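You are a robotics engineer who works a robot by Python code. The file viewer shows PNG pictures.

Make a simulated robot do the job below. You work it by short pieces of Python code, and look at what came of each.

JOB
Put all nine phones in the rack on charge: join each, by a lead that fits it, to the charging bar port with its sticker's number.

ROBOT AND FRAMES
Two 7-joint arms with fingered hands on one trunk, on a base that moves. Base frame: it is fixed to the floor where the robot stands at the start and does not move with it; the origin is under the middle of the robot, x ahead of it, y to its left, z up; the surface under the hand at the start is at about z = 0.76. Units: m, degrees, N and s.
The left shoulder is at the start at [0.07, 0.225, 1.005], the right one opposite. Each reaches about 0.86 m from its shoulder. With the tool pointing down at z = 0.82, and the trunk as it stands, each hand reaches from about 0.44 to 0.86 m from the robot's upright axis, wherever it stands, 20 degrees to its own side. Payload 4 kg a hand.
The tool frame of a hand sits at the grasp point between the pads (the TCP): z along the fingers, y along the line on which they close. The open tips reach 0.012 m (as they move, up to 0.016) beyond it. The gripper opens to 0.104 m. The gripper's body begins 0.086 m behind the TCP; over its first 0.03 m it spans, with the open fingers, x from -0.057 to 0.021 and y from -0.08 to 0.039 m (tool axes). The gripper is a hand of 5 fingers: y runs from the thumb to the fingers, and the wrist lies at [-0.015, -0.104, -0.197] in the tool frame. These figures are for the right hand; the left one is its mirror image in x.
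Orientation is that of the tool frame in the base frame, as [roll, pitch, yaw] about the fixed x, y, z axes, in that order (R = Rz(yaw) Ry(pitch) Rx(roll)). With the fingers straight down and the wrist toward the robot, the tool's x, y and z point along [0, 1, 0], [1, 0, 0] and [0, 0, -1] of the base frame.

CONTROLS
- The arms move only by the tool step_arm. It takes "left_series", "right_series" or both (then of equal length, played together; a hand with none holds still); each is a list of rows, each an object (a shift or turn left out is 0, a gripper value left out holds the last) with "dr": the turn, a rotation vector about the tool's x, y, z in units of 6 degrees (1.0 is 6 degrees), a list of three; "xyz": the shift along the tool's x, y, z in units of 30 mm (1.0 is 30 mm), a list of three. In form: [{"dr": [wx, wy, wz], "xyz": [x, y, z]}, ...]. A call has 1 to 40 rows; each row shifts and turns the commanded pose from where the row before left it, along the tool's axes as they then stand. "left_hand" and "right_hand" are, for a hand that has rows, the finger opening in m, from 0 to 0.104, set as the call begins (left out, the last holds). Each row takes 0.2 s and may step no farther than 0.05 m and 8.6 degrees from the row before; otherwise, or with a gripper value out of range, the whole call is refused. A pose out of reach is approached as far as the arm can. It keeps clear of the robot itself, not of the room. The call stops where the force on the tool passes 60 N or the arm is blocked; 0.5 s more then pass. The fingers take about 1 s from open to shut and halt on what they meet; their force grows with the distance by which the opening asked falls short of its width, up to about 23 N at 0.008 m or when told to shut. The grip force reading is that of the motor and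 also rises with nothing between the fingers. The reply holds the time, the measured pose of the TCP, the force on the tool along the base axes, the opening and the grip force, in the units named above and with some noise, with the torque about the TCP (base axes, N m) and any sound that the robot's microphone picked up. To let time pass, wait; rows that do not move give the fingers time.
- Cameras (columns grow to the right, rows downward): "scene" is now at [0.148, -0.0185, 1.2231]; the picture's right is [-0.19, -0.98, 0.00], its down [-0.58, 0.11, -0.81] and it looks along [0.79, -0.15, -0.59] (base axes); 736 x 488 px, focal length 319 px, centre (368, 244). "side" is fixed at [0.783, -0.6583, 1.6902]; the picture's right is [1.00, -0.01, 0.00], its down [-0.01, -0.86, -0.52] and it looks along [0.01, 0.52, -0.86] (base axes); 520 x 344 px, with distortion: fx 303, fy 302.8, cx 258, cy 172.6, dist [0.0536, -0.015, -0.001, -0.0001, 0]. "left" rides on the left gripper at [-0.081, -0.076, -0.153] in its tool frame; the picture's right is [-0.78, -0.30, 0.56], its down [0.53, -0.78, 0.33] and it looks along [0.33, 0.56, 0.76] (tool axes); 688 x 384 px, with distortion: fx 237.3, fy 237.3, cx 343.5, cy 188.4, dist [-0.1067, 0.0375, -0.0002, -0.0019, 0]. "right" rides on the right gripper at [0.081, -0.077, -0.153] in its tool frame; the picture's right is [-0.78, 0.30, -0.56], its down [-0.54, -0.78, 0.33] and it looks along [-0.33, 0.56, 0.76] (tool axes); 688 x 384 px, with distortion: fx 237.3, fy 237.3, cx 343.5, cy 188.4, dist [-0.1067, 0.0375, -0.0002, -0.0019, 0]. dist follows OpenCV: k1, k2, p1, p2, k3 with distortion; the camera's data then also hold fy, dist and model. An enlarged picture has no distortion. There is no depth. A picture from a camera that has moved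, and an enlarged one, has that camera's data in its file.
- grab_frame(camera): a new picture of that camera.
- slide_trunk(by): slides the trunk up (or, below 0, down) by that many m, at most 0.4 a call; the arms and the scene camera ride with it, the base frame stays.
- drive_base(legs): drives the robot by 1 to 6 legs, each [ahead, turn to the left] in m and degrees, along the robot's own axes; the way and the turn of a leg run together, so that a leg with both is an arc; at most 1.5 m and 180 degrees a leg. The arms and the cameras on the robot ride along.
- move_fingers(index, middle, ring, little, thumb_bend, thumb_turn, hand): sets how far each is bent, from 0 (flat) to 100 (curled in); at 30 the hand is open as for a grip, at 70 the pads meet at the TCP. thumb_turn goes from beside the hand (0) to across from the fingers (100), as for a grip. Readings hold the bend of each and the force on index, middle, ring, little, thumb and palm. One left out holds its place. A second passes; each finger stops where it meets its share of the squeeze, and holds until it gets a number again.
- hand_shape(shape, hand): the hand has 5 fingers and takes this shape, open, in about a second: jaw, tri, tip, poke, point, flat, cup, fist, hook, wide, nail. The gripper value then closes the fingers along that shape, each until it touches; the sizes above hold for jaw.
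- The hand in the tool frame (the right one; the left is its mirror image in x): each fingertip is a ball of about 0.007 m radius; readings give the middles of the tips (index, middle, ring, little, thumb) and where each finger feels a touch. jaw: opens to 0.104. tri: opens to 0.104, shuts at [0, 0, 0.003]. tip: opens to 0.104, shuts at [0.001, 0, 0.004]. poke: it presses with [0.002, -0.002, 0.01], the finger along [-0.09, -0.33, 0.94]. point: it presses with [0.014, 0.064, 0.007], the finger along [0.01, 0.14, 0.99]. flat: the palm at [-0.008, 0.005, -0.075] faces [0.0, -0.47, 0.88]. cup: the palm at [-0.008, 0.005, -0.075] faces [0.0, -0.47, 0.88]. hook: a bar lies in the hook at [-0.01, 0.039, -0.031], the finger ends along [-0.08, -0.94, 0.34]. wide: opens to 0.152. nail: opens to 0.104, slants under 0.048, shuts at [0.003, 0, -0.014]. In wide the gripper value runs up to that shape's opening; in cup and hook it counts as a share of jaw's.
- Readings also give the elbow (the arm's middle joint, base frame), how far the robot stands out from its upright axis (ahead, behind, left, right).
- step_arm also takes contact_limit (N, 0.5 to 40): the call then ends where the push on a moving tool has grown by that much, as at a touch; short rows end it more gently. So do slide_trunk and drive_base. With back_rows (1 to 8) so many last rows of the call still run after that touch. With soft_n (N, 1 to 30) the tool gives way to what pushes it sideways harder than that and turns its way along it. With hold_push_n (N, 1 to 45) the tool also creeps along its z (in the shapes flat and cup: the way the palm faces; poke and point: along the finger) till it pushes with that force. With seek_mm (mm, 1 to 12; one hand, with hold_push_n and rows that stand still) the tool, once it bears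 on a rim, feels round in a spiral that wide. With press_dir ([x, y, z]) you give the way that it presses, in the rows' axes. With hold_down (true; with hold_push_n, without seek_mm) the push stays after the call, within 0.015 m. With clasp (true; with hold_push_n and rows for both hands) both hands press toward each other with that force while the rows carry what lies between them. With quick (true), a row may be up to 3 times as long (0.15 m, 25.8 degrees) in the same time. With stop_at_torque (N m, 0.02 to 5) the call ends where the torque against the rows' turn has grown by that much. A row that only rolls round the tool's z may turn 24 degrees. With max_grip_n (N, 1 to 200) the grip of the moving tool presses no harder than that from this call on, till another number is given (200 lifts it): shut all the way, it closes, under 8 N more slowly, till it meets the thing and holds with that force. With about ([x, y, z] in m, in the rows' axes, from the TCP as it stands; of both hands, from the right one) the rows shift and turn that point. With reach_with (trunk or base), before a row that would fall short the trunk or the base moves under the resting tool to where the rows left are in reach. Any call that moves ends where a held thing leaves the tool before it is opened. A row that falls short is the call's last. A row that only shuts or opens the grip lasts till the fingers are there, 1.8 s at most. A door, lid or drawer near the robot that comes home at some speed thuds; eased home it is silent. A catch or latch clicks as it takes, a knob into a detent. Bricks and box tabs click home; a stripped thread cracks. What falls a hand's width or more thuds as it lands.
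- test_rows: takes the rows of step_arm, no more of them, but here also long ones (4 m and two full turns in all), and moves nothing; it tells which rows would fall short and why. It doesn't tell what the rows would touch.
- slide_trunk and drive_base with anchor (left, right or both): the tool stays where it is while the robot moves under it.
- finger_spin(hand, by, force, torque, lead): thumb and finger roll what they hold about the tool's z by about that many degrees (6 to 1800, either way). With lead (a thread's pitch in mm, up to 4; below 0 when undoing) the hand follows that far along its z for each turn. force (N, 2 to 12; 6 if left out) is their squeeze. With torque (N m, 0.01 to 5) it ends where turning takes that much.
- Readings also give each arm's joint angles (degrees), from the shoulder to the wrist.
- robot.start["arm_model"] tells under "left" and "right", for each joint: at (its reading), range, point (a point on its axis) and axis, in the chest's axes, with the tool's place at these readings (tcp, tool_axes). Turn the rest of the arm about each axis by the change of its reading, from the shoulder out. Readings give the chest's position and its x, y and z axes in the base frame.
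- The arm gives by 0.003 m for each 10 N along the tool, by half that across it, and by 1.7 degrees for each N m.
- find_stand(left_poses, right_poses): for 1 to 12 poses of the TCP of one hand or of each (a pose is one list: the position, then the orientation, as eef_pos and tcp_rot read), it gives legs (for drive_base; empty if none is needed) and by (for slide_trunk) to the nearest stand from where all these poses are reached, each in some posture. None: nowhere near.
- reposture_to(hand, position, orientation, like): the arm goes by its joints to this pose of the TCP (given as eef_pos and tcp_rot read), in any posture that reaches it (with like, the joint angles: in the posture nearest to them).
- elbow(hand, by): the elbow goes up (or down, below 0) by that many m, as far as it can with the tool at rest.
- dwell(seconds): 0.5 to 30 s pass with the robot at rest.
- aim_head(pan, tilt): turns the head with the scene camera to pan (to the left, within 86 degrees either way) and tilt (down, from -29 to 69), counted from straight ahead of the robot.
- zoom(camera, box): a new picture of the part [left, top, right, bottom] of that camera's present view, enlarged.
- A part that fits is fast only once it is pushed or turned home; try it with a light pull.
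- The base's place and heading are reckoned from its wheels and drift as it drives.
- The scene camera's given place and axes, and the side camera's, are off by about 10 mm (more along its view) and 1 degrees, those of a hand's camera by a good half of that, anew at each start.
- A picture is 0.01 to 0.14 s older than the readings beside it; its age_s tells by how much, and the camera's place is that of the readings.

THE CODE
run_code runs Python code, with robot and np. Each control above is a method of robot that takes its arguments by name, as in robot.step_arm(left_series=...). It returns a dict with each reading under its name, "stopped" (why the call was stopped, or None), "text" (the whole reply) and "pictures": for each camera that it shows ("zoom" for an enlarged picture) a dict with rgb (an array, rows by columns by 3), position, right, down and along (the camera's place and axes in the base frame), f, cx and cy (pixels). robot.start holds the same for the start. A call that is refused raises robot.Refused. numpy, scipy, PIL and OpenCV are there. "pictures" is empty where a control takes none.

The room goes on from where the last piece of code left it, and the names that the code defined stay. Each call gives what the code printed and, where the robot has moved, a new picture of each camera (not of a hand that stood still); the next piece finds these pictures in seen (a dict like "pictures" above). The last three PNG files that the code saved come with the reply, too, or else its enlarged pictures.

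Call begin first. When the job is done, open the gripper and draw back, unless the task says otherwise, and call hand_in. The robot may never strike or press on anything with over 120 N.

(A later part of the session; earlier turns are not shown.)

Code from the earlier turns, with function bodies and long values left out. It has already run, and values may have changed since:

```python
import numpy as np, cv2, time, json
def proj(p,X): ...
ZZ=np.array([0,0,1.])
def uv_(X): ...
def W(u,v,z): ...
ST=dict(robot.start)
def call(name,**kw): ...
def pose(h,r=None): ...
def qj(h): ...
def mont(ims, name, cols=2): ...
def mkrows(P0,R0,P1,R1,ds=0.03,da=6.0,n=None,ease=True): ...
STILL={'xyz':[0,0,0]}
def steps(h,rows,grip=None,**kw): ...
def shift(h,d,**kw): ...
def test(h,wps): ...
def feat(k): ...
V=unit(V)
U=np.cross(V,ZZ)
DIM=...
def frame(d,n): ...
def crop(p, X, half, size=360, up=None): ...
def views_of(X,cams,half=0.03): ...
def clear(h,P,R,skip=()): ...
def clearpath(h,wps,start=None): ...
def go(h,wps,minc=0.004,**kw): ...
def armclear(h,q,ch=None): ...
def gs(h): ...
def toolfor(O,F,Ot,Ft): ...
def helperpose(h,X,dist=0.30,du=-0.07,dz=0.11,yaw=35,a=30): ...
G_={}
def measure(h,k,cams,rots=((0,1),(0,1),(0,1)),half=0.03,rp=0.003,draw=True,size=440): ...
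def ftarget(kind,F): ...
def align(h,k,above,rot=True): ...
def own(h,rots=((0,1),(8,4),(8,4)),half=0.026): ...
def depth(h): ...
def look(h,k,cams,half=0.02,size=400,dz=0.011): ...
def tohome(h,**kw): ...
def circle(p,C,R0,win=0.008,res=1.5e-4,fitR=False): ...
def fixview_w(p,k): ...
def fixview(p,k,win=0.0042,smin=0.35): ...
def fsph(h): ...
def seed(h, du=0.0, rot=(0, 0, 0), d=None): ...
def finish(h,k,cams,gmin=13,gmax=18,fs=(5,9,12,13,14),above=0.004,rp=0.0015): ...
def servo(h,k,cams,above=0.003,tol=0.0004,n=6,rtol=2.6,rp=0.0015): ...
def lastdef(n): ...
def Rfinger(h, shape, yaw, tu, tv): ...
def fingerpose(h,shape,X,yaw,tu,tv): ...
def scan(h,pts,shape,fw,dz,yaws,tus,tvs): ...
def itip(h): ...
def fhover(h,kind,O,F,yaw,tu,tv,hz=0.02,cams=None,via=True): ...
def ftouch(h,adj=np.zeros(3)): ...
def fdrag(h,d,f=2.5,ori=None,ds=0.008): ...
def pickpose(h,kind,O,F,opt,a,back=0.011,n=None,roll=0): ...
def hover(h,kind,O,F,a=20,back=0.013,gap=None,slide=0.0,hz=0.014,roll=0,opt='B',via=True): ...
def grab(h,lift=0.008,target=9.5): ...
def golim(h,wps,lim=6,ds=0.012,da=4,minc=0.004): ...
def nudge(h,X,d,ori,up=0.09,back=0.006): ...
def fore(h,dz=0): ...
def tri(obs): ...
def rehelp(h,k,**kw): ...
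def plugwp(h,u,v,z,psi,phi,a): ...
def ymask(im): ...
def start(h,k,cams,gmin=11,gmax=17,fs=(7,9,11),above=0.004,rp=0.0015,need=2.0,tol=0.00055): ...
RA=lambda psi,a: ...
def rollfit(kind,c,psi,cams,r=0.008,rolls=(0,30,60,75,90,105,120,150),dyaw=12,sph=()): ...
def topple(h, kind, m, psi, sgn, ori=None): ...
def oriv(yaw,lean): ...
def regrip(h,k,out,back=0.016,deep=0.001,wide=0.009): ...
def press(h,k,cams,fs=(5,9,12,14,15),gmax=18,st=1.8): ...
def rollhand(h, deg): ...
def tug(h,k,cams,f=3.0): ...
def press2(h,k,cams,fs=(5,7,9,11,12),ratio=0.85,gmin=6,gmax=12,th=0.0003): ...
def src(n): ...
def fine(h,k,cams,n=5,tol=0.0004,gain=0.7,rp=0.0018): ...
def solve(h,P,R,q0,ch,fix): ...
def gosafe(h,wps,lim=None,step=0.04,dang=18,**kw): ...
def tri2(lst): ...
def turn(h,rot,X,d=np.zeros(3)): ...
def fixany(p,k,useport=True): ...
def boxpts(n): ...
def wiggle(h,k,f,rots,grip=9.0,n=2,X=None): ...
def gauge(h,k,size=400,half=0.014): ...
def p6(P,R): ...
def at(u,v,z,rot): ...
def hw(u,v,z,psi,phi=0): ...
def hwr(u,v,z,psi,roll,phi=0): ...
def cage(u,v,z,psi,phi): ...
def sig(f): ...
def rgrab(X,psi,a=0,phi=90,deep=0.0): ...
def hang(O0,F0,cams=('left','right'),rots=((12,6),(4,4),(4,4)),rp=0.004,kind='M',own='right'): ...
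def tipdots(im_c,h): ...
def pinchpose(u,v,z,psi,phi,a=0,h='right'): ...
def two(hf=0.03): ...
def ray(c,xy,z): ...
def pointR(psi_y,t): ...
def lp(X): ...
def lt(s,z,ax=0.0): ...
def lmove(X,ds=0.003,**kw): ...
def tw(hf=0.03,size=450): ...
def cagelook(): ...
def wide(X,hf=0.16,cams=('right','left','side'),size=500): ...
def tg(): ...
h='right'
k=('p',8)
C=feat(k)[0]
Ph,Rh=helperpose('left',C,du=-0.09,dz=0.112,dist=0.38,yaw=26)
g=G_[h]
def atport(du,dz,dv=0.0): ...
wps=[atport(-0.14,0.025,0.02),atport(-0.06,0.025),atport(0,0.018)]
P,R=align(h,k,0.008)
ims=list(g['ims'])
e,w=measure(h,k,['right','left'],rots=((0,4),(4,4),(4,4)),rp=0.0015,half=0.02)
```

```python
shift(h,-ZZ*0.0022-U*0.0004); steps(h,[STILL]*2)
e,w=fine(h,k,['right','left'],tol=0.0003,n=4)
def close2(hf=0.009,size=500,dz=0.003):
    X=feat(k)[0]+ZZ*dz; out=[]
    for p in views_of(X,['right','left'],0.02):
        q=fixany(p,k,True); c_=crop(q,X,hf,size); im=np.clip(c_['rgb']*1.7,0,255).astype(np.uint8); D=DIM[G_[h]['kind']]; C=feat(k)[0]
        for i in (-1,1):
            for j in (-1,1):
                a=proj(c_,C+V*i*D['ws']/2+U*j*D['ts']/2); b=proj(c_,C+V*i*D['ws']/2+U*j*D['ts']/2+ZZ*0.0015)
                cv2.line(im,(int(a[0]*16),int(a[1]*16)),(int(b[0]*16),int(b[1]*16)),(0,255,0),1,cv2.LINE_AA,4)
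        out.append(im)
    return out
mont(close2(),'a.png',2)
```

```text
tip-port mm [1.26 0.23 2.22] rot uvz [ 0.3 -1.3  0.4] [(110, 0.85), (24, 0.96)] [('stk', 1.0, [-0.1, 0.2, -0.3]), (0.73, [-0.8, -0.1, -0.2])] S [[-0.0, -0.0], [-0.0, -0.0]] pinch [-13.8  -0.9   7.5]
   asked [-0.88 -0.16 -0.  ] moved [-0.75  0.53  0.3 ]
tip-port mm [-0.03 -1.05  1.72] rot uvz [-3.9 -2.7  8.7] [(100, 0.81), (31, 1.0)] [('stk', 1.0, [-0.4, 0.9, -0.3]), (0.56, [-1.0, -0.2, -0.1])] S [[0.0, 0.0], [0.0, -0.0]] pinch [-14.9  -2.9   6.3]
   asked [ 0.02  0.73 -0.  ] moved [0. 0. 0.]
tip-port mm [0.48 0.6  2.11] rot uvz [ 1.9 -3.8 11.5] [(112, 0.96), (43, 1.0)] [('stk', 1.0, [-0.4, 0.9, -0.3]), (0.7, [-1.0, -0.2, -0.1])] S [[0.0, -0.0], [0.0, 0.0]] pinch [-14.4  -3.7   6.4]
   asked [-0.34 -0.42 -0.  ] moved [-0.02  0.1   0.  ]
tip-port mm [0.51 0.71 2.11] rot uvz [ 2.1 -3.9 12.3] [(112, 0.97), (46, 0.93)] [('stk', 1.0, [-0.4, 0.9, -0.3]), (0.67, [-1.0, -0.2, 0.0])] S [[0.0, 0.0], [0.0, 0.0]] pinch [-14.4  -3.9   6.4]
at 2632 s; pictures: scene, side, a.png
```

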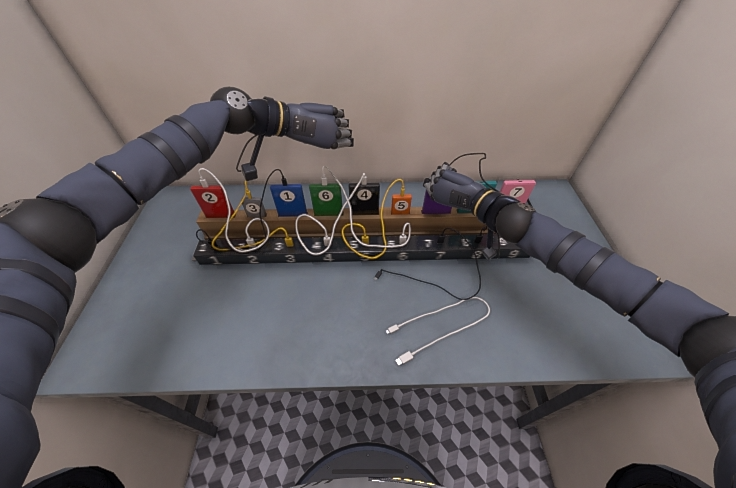

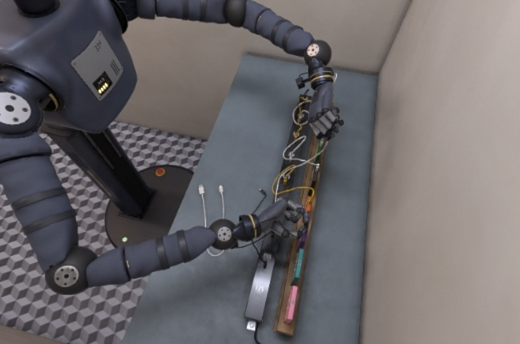

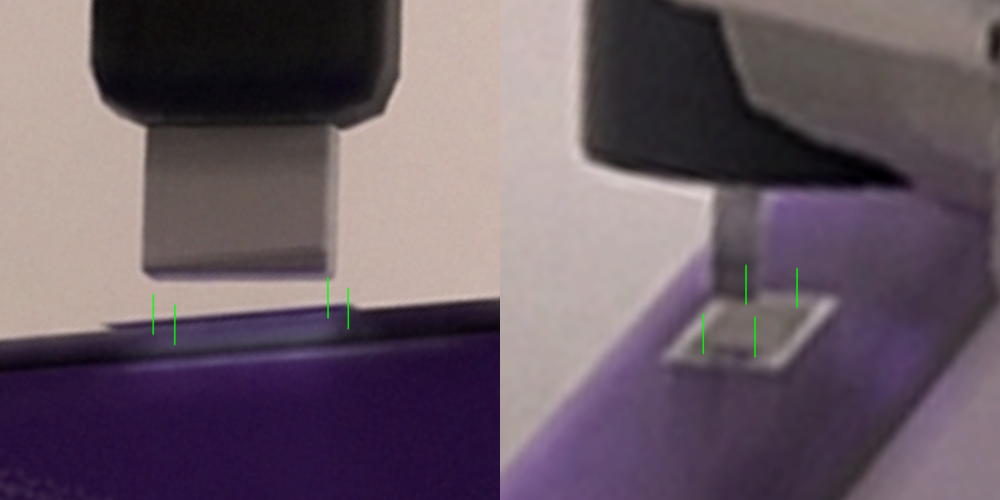

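```python
shift(h,ZZ*0.0015)
turn(h,(-1.5,3,-12),g['O']+g['F'][:,0]*0.006+ZZ*0.0015,d=-np.array([e[0],e[1],0]))
e,w=measure(h,k,['right','left'],rots=((4,4),(4,4),(4,4)),rp=0.002)
mont(close2()+g['ims'],'a.png',2)
```

```text
tip-port mm [ 1.27 -1.58  3.58] rot uvz [-5.5 -8.9 -7.9] [(107, 0.9), (7, 0.14)] [('stk', 1.0, [-0.1, 0.6, -0.4]), 'cached'] S [[0.0, 0.0], [0.0, 0.0]] pinch [-16.3  -1.9   5.1]
at 2636 s; pictures: scene, right, side, a.png
```

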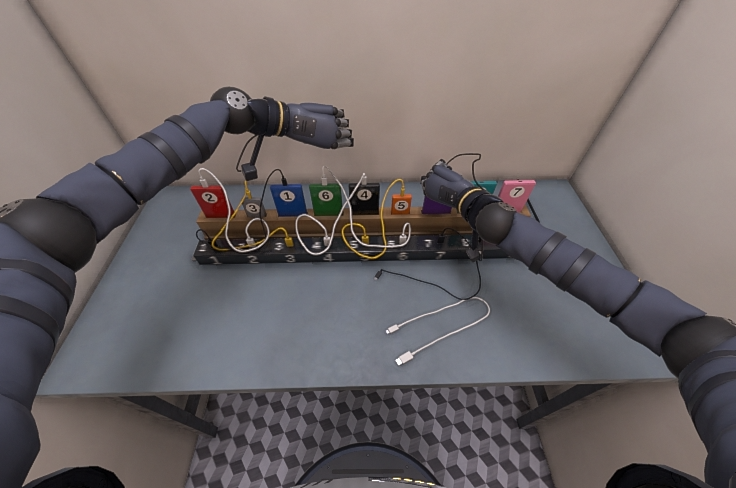

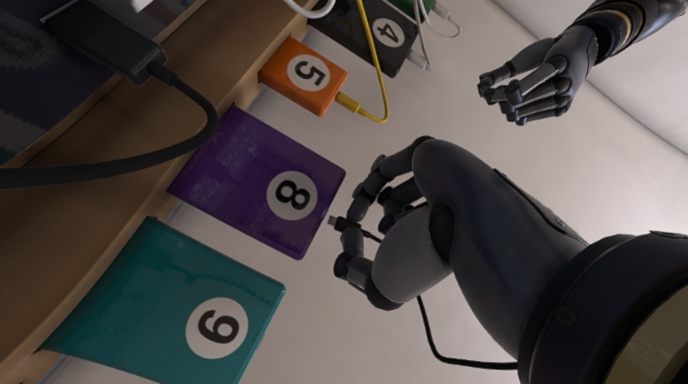

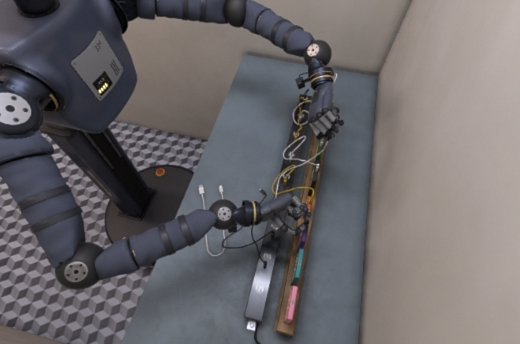

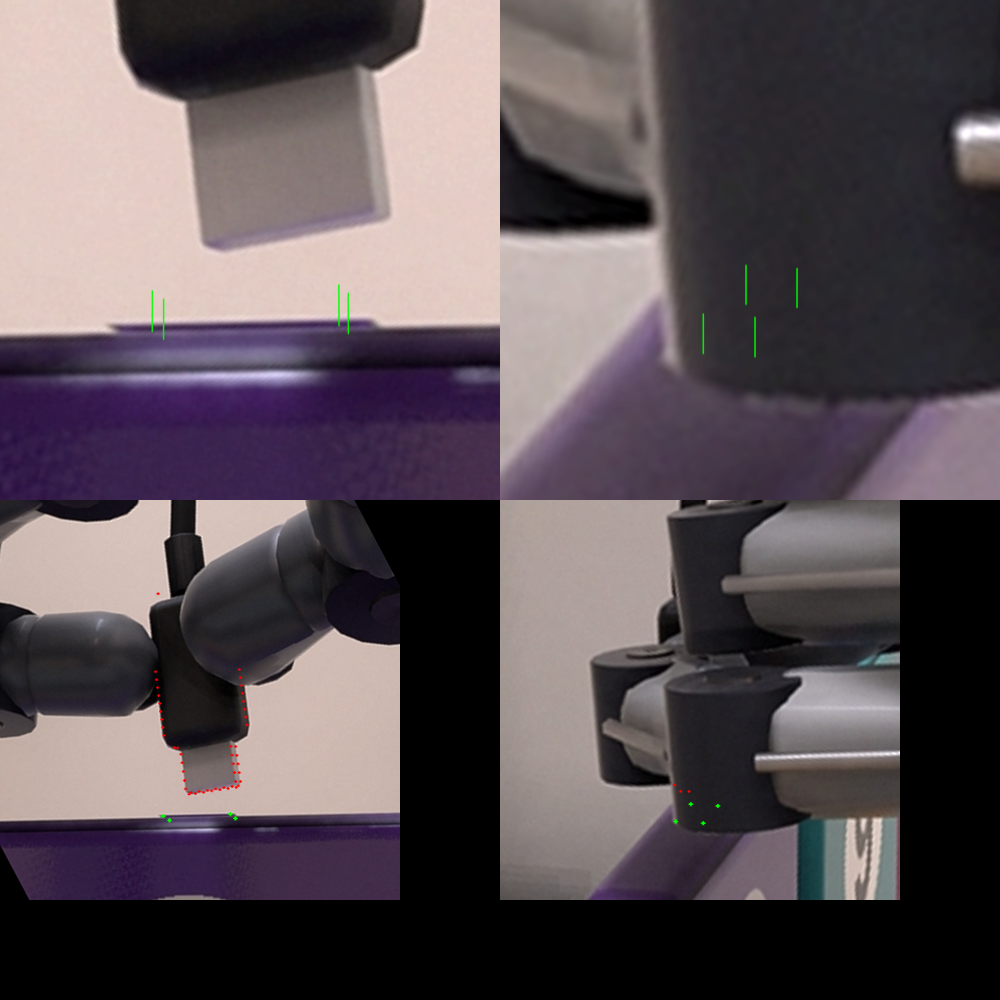

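```python
gs(h)
Ph,Rh=helperpose('left',C,du=-0.03,dz=0.112,dist=0.38,yaw=32); print(uv_(Ph))
go('left',[(Ph,Rh)],ds=0.012,minc=0.01); print(armclear('left',qj('left')))
e,w=measure(h,k,['right','left'],rots=((8,4),(8,4),(4,4)),rp=0.002)
mont(close2()+g['ims'],'a.png',2)
```

```text
gap 0.0046 motor 8.4 ff [7.0, 0.0, 0.0, 0.0, 7.0] tips [0.0042, 0.0092, -0.0138] [0.003, -0.0119, -0.0149] touch ([0.0014, 0.0049, -0.0079], [-0.0012, -0.0063, -0.0081]) F [-0.2, 0.4, -0.5] z 0.9409
[1.0524 0.0872 1.022 ]
((0.088, 'cam', 'ph1'), array([1.0535, 0.0879, 1.0218]))
tip-port mm [ 3.77 -1.42  3.91] rot uvz [-6.7 -9.1 -6.2] [(103, 0.81), (29, 0.72)] [('stk', 1.0, [-0.1, 0.5, -0.5]), (0.77, [0.1, 0.2, -0.6])] S [[0.0, 0.0], [0.0, 0.0]] pinch [-16.2  -1.    7.3]
at 2637 s; pictures: scene, left, side, a.png
```

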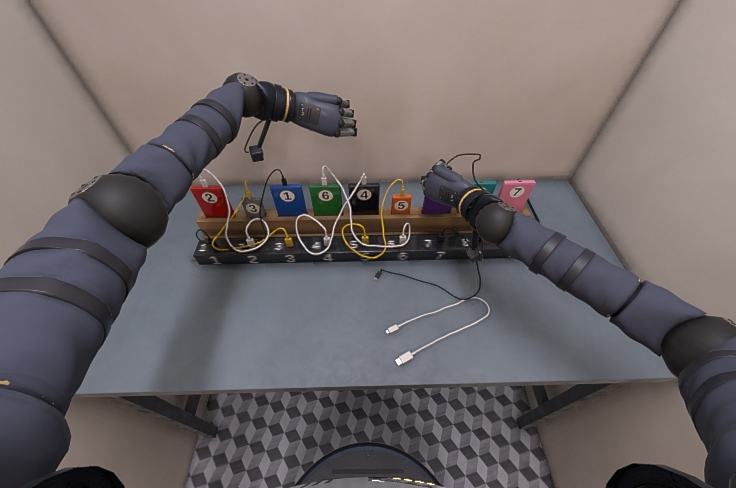

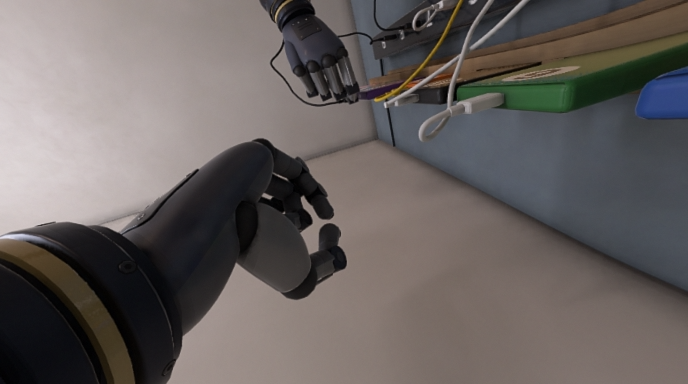

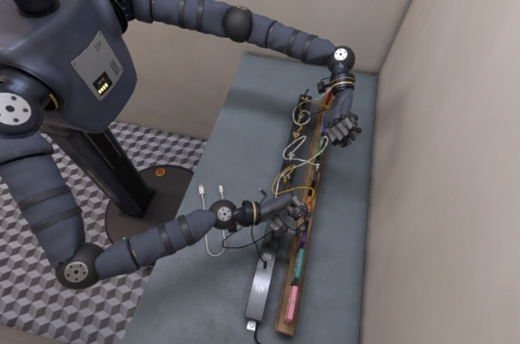

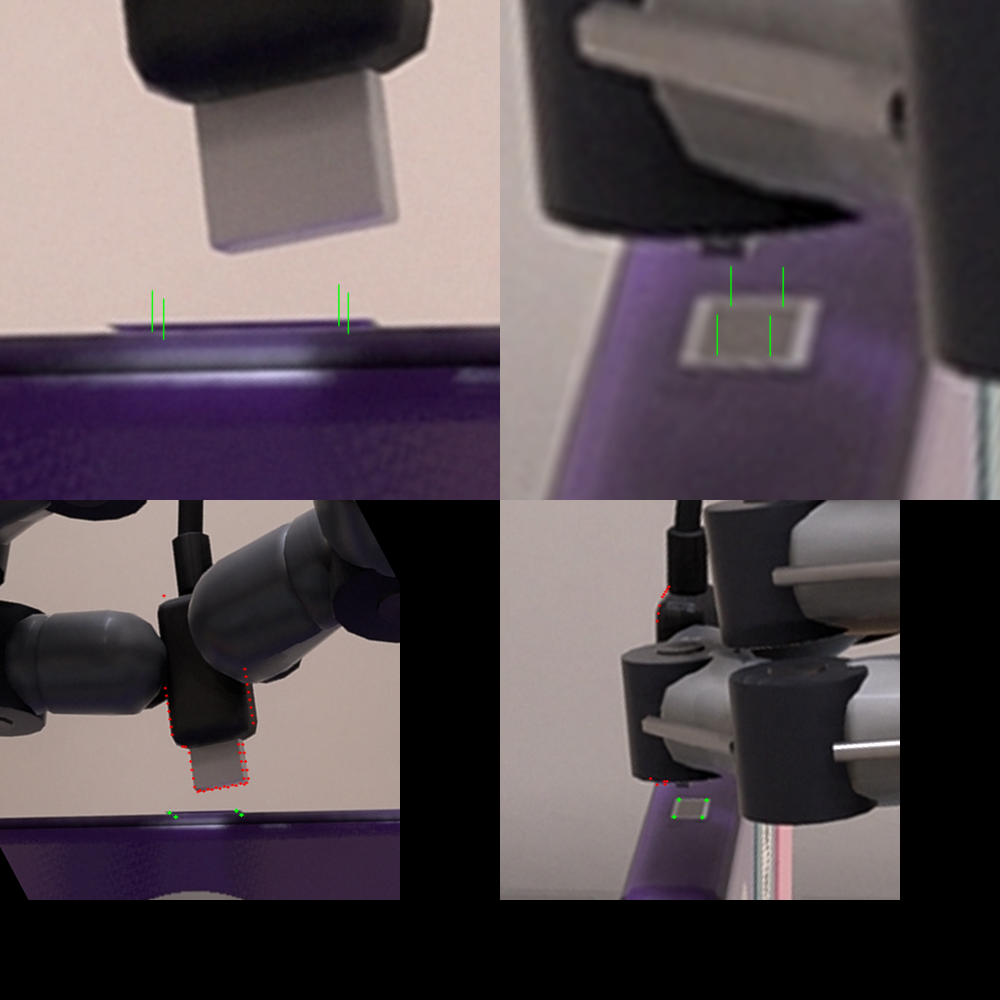

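```python
Xt=C+W(0.0009,-0.0018,0.0036)
turn(h,(6,0,9),Xt,d=W(-0.0009,0.0018,0))
P,R=pose(h); Ft_=frame(-ZZ,-U); g['off']=g['off']; g.update(Ot=R.T@(C+ZZ*0.0096-g['off']-P),Ft=R.T@Ft_)
e,w=measure(h,k,['right','left'],rots=((8,4),(4,4),(4,4)),rp=0.002); gs(h)
mont(close2()+g['ims'],'a.png',2)
```

```text
tip-port mm [2.18 0.83 3.4 ] rot uvz [ 0.1 -6.2  0.4] [(106, 0.81), (101, 0.67)] [('stk', 1.0, [-0.4, 1.2, -0.5]), (0.73, [0.1, 0.1, -0.5])] S [[-0.0, 0.0], [-0.0, 0.0]] pinch [-16.1  -1.7   8.5]
gap 0.0041 motor 8.7 ff [6.7, 0.0, 0.0, 0.1, 6.9] tips [0.005, 0.0092, -0.0127] [0.003, -0.0119, -0.0149] touch ([0.0014, 0.0046, -0.0082], [0.0015, -0.0052, -0.0087]) F [0.2, -0.7, 0.3] z 0.9406
at 2639 s; pictures: scene, right, side, a.png
```

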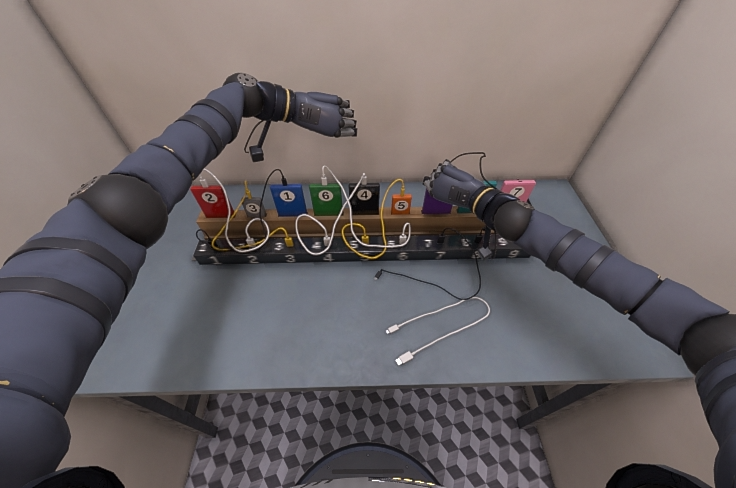

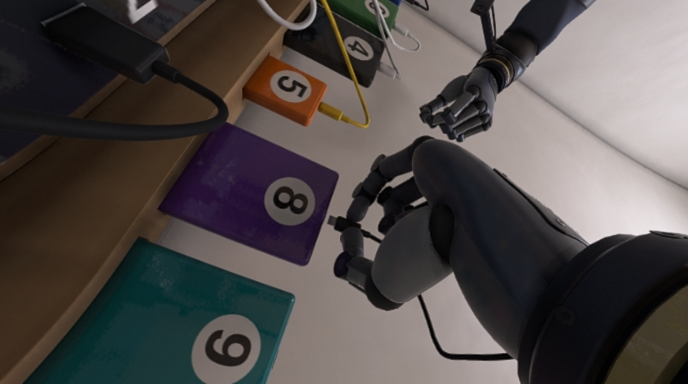

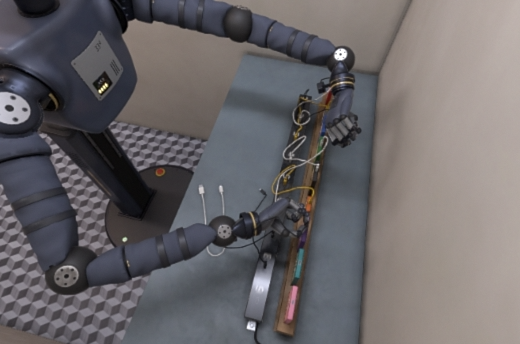

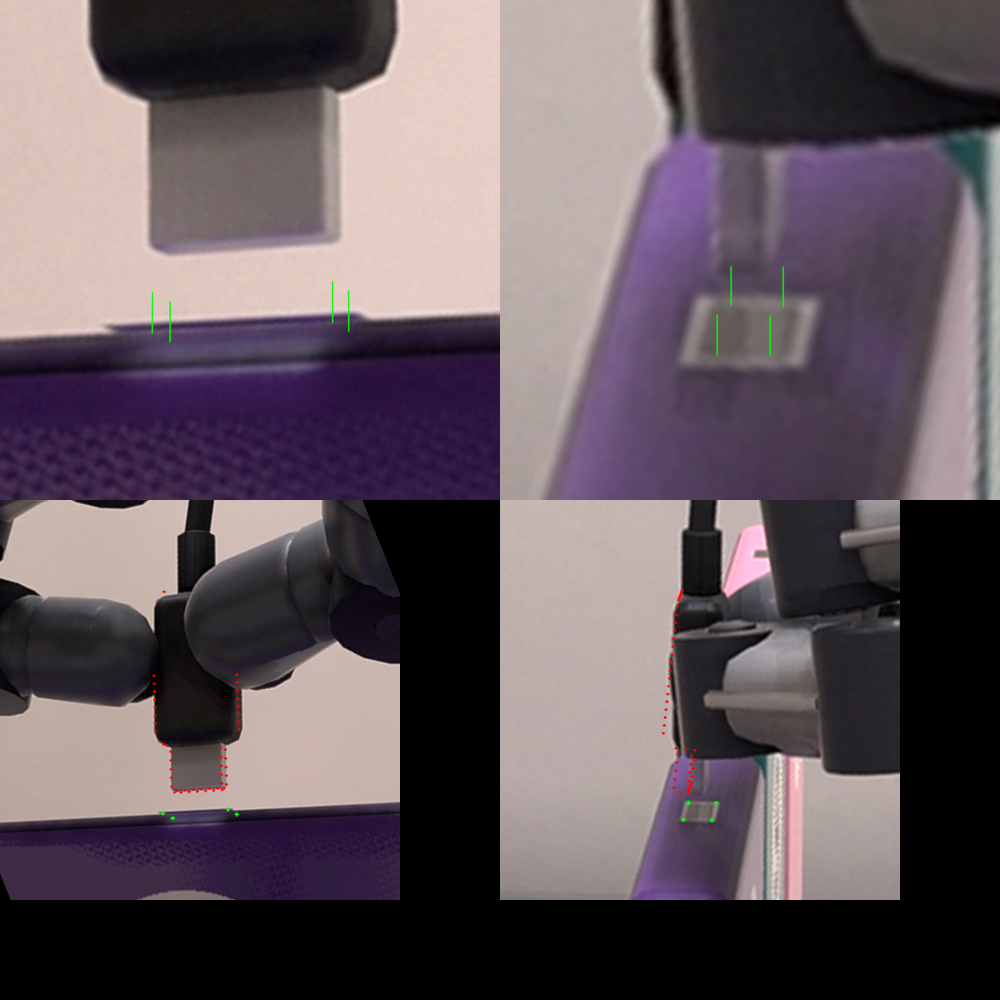

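```python
P,R=pose(h); g['z0']=P[2]-0.0035
g.update(Ot=R.T@(C+ZZ*0.0095-g['off']-P),Ft=R.T@frame(-ZZ,-U))
shift(h,-ZZ*0.002,ds=0.0007); steps(h,[STILL])
ims=close2(size=450)
print(np.round(uv_(pose(h)[0]-P)*1000,2))
mont(ims,'a.png',2)
```

```text
[ 0.78  0.61 -1.9 ]
at 2641 s; pictures: scene, side, a.png
```

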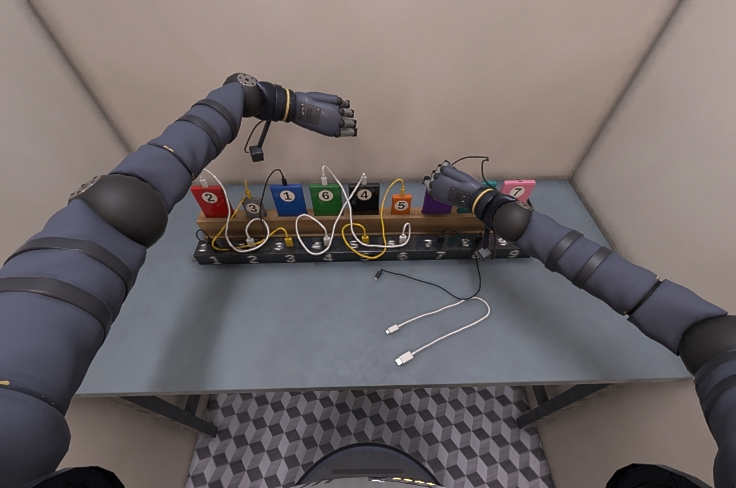

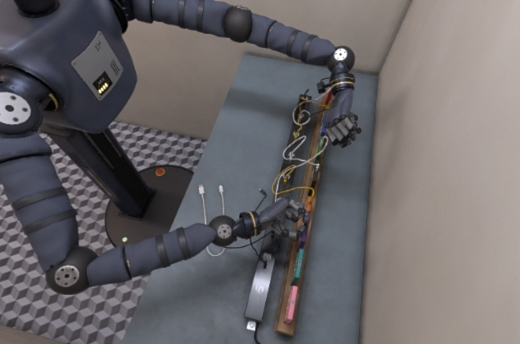

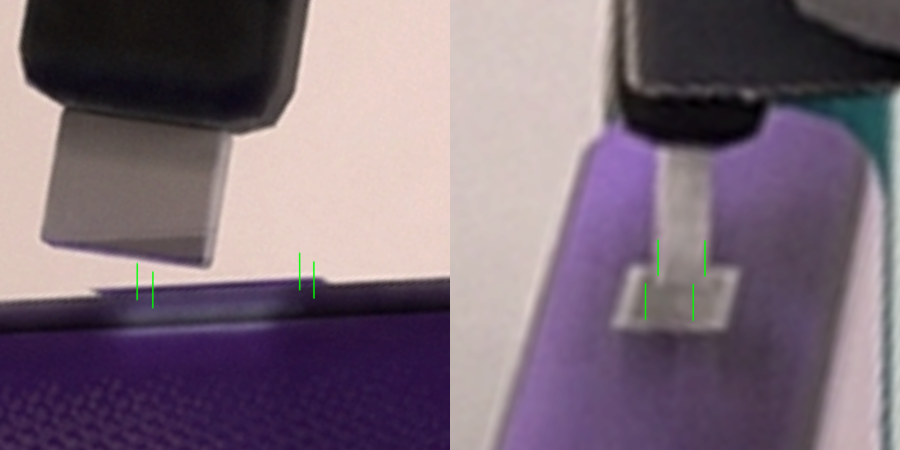

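```python
gs(h); print(ST['right_fingertips'], ST.get('right_finger bend'))
mont(look(h,k,['right','left','side'],half=0.025,size=500,dz=0.018),'a.png',3)
```

```text
gap 0.0041 motor 8.2 ff [8.1, 0.0, 0.0, 0.1, 8.3] tips [0.0038, 0.0088, -0.0121] [0.003, -0.0128, -0.0152] touch ([0.0015, 0.0053, -0.0078], [-0.001, -0.0066, -0.0072]) F [-0.1, -0.3, -0.5] z 0.9387
[[0.0038, 0.0088, -0.0121], [-0.0092, -0.0013, -0.0581], [-0.0253, -0.0037, -0.0659], [-0.0368, -0.0054, -0.072], [0.003, -0.0128, -0.0152]] None
at 2641 s; pictures: a.png
```

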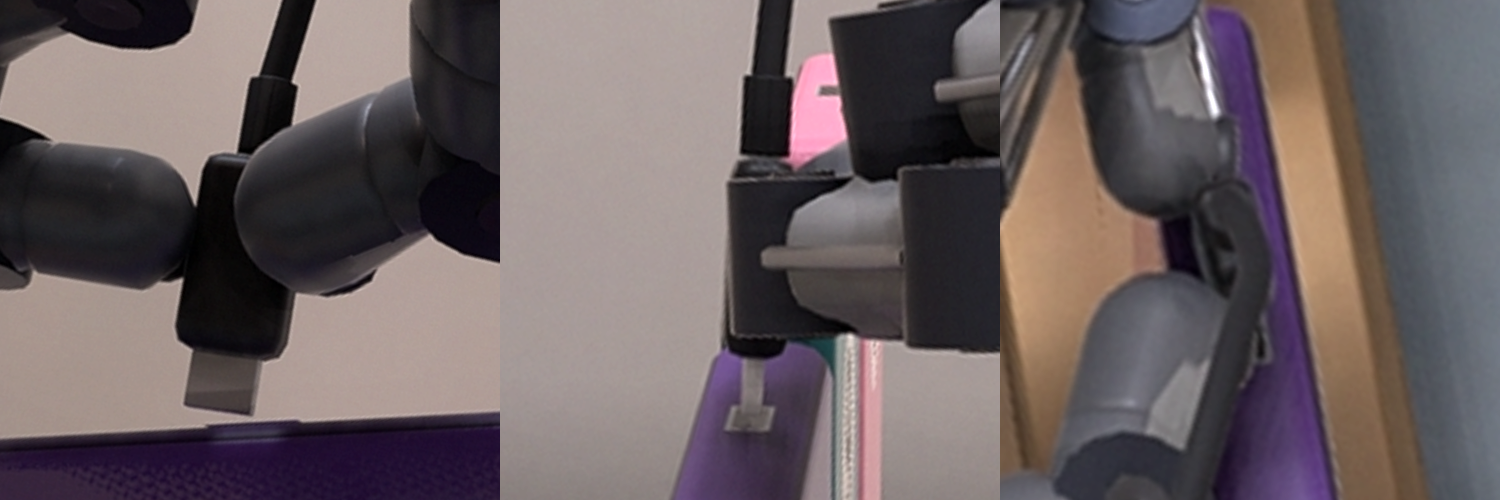

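```python
Xt=C+W(-0.00067,0.0039,0.0013)
turn(h,(-6.5,0,-3),Xt,d=W(0.00067,-0.0039,0.0008)); gs(h)
mont(close2(size=450),'a.png',2)
```

```text
gap 0.0052 motor 8.7 ff [6.8, 0.0, 0.0, 0.0, 8.0] tips [0.0036, 0.0088, -0.0148] [0.0031, -0.0126, -0.0149] touch ([0.0003, 0.0044, -0.0093], [0.001, -0.0071, -0.0068]) F [0.3, 0.2, 0.1] z 0.9406
at 2643 s; pictures: scene, right, side, a.png
```

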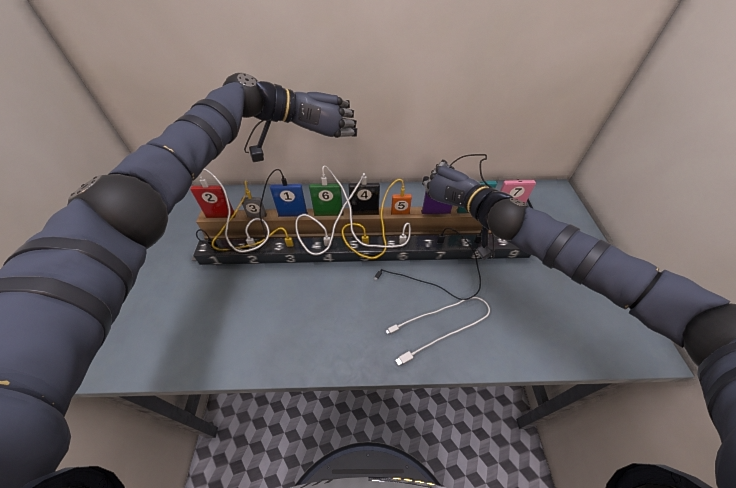

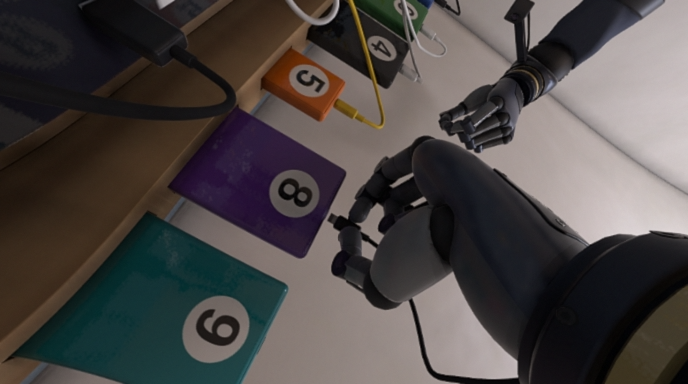

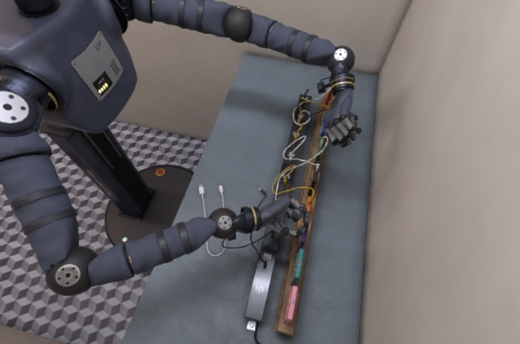

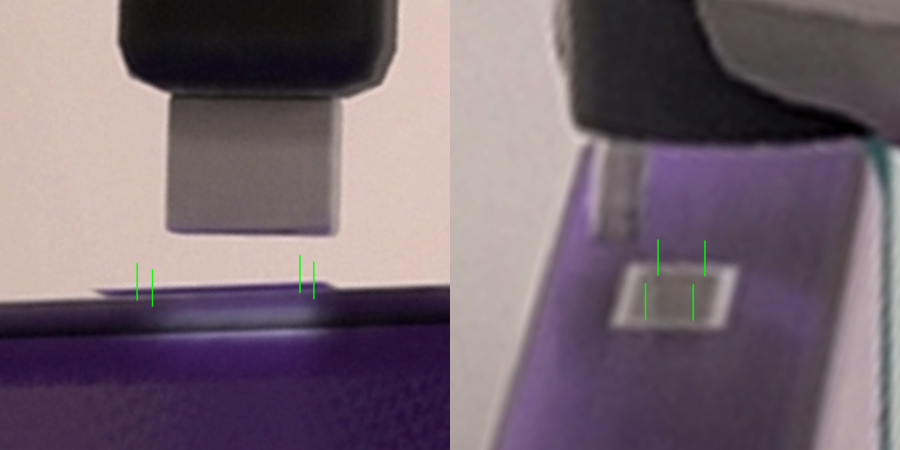

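```python
P=pose(h)[0]; shift(h,W(-0.0024,0.0004,-0.0008),ds=0.001); steps(h,[STILL]); gs(h); print(np.round(uv_(pose(h)[0]-P)*1000,2))
mont(close2(size=450),'a.png',2)
```

```text
gap 0.0046 motor 8.3 ff [6.9, 0.1, 0.1, 0.1, 7.3] tips [0.0042, 0.0087, -0.0124] [0.0039, -0.0106, -0.0155] touch ([0.0007, 0.0039, -0.0079], [-0.0002, -0.0069, -0.009]) F [0.3, -0.2, 0.4] z 0.9389
[-2.28 -0.37 -1.7 ]
at 2645 s; pictures: scene, side, a.png
```

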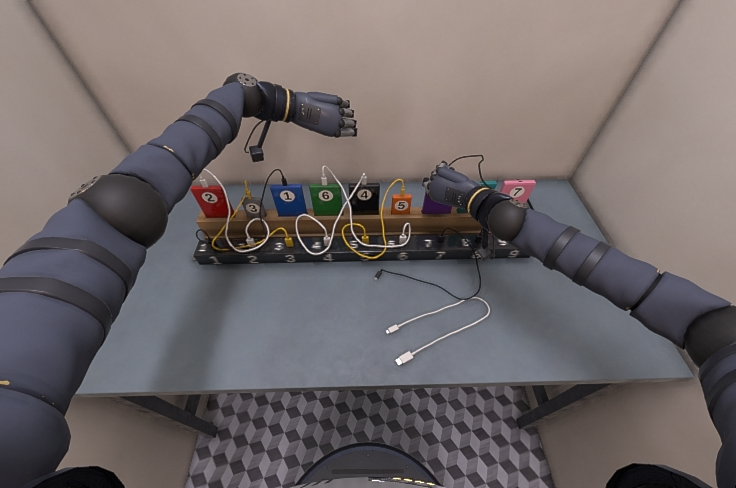

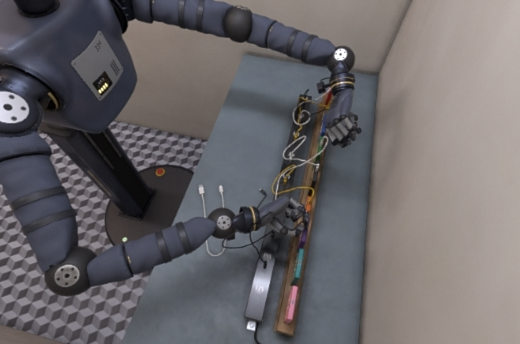

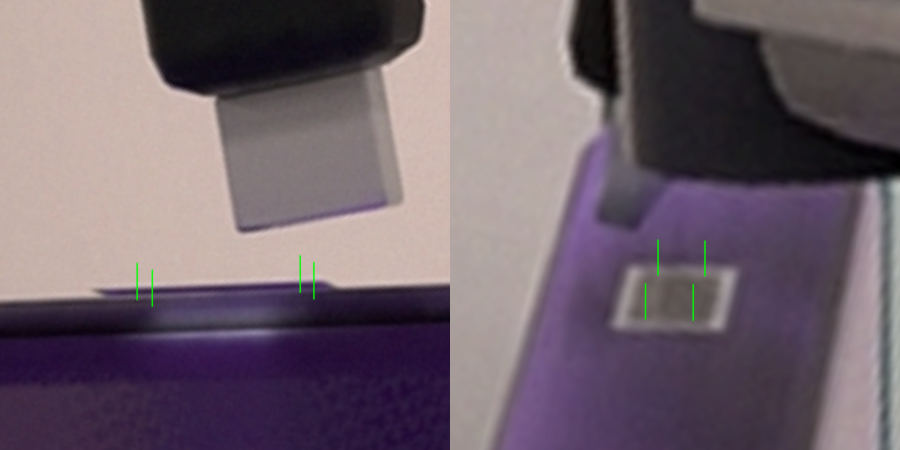

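```python
shift(h,ZZ*0.002)
ims=[]
for i in range(5):
    steps(h,[STILL]*2,**(dict(grip=0.0,max_grip_n=5) if i==0 else {})); gs(h)
    ims+=look(h,k,['right','left'],half=0.02,size=300,dz=0.018)
mont(ims[0::2]+ims[1::2],'a.png',5)
```

```text
gap 0.0046 motor 4.8 ff [3.4, 0.0, 0.1, 0.0, 3.9] tips [0.0042, 0.0085, -0.0129] [0.0027, -0.0117, -0.0146] touch ([0.0003, 0.0038, -0.0084], [0.0011, -0.0066, -0.0078]) F [0.5, 0.8, -0.6] z 0.9403
gap 0.0042 motor 5.2 ff [3.8, 0.1, 0.0, 0.0, 4.1] tips [0.0042, 0.0085, -0.0129] [0.0027, -0.0117, -0.0146] touch ([0.0004, 0.004, -0.0086], [0.0014, -0.0089, -0.0071]) F [0.1, -0.3, -0.2] z 0.9403
gap 0.0042 motor 5.1 ff [3.7, 0.1, 0.1, 0.0, 4.1] tips [0.0042, 0.0085, -0.0129] [0.0027, -0.0117, -0.0146] touch ([0.0001, 0.0038, -0.0074], [0.0016, -0.0085, -0.008]) F [0.4, 0.2, -0.2] z 0.9403
gap 0.0042 motor 5.2 ff [3.8, 0.0, 0.0, 0.0, 4.1] tips [0.0042, 0.0085, -0.0129] [0.0027, -0.0117, -0.0146] touch ([0.0, 0.0043, -0.0081], [0.0008, -0.0085, -0.0076]) F [0.6, -0.3, 0.1] z 0.9403
gap 0.0042 motor 4.7 ff [3.7, 0.1, 0.0, 0.0, 4.2] tips [0.0042, 0.0085, -0.0129] [0.0027, -0.0117, -0.0146] touch ([-0.0005, 0.0035, -0.0088], [0.0009, -0.0075, -0.0074]) F [-0.2, -0.5, -0.1] z 0.9403
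at 2648 s; pictures: scene, side, a.png
```

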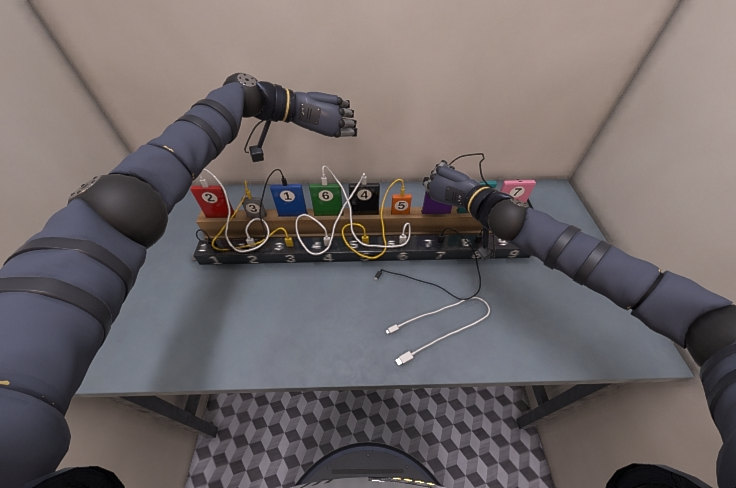

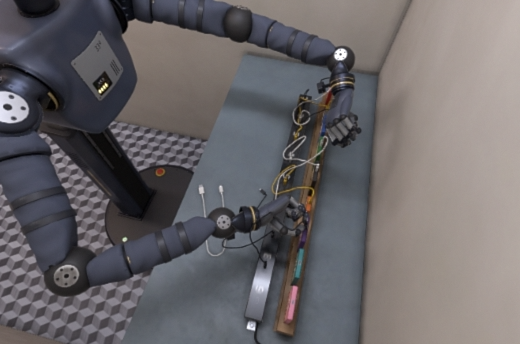

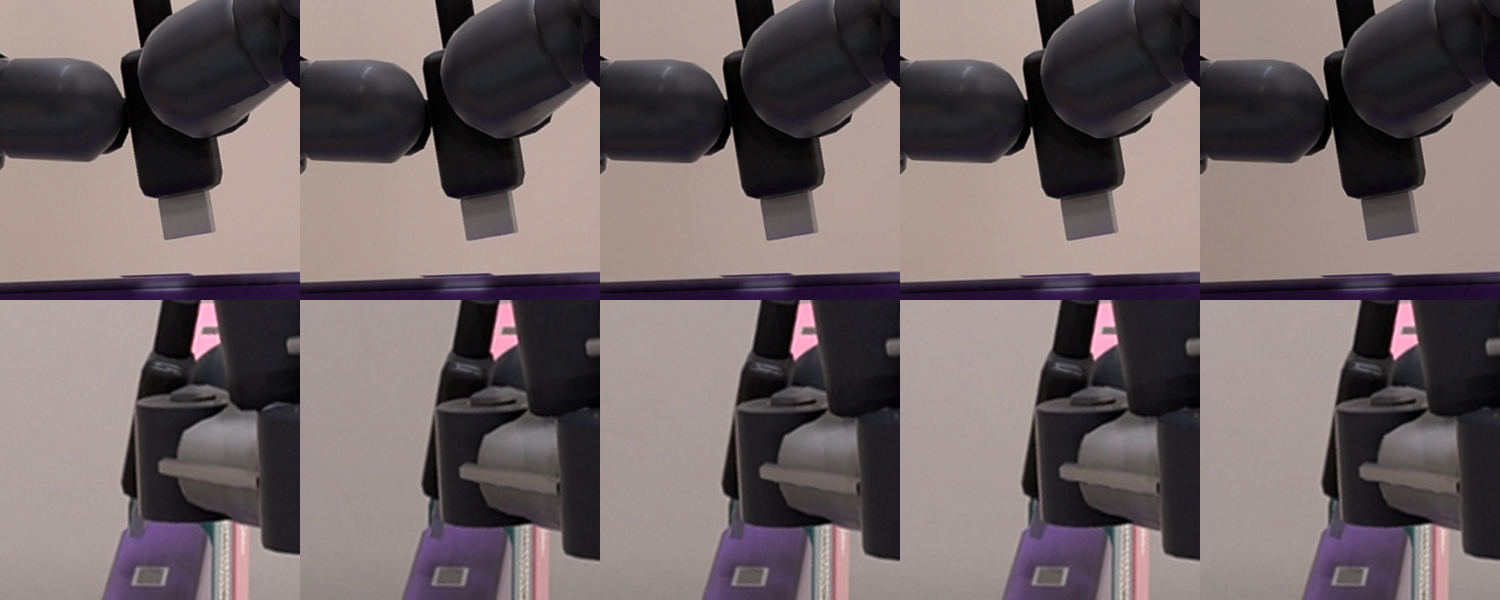

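```python
Xt=C+W(0.0019,-0.004,0.0058)
turn(h,(4,8,3),Xt,d=W(-0.0019,0.004,-0.0025)); gs(h)
mont(close2(size=450)+look(h,k,['right','left'],half=0.02,size=450,dz=0.018),'a.png',2)
```

```text
gap 0.0042 motor 5.5 ff [3.6, 0.0, 0.0, 0.1, 3.9] tips [0.0042, 0.0085, -0.0129] [0.0027, -0.0117, -0.0146] touch ([0.0006, 0.004, -0.0081], [0.0005, -0.0086, -0.0081]) F [0.8, 0.8, -0.6] z 0.9383
at 2650 s; pictures: scene, right, side, a.png
```

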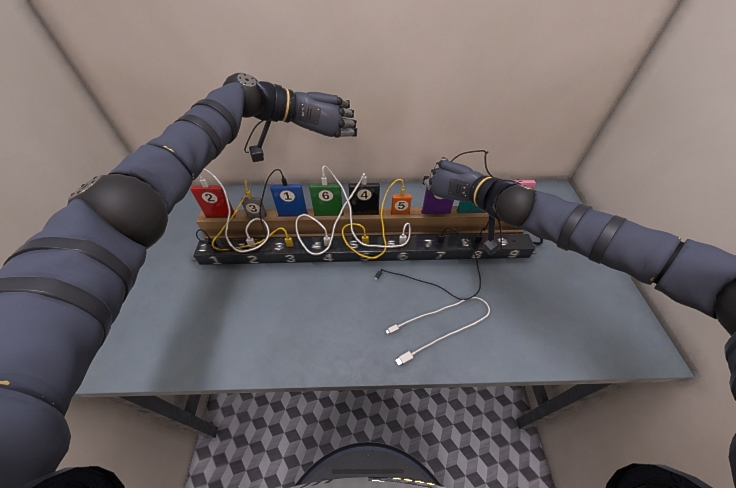

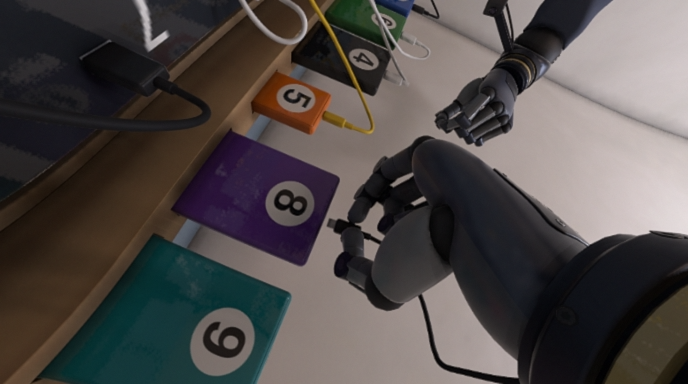

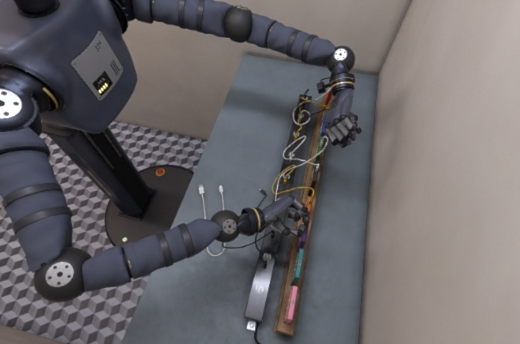

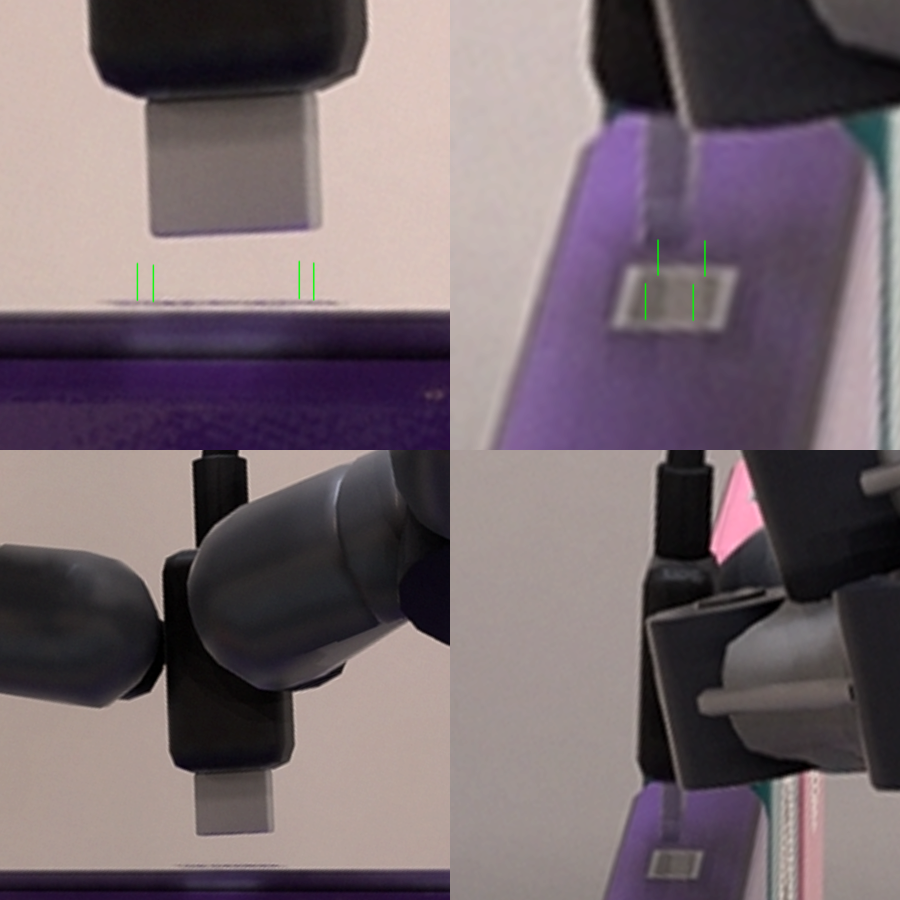

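```python
P=pose(h)[0]; g['z0']=P[2]-0.0028
shift(h,W(-0.0004,0.0003,-0.0018),ds=0.0007); steps(h,[STILL]); print(np.round(uv_(pose(h)[0]-P)*1000,2))
mont(close2(size=450),'a.png',2)
```

```text
[-0.07 -1.36 -1.1 ]
at 2652 s; pictures: scene, side, a.png
```

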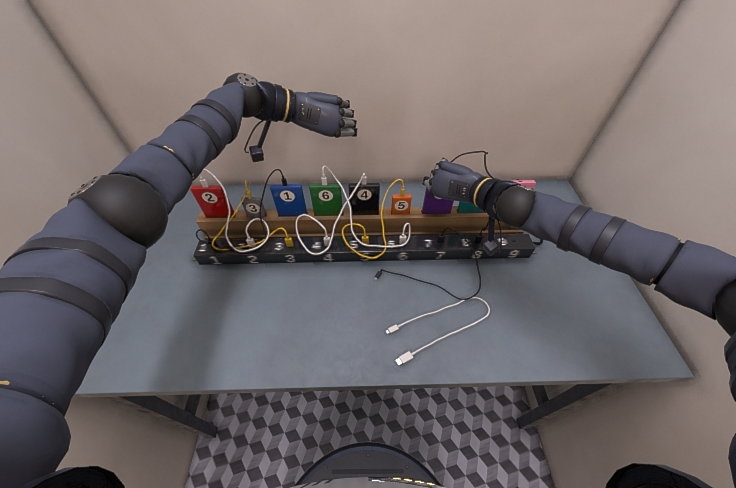

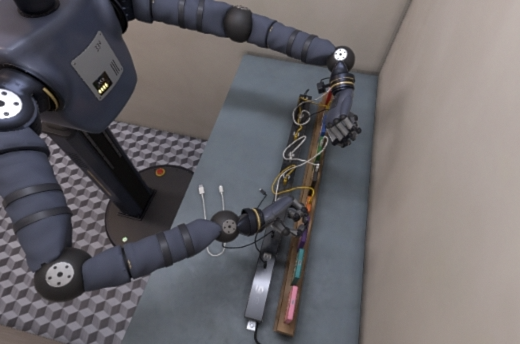

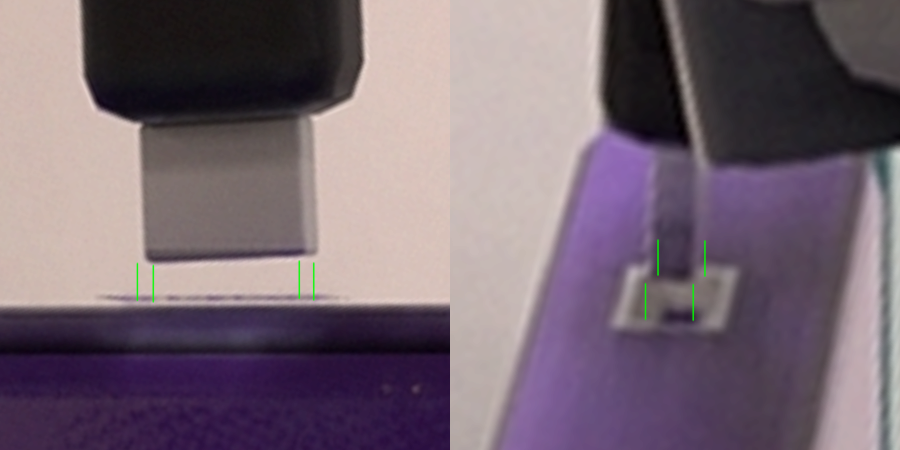

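```python
P,R=pose(h); g['z0']=P[2]-0.0017
r=call('step_arm',contact_limit=2.0,right_series=mkrows(P,R,P+W(0,0.0003,-0.007),R,0.0007,ease=False)); print(bool(r['stopped']),round(depth(h),1),np.round(uv_(pose(h)[0]-P)*1000,2)); gs(h)
ims=close2(size=400)+look(h,k,['right','left'],half=0.02,size=400,dz=0.014)
mont(ims,'a.png',2)
```

```text
True 2.1 [-1.94 -0.08 -3.8 ]
gap 0.0048 motor 5.3 ff [3.9, 0.1, 0.0, 0.0, 4.3] tips [0.0045, 0.0088, -0.0136] [0.0027, -0.0117, -0.0146] touch ([-0.0007, 0.0041, -0.0077], [0.0001, -0.0069, -0.008]) F [0.1, 0.8, 0.8] z 0.9334
at 2654 s; pictures: scene, right, side, a.png
```

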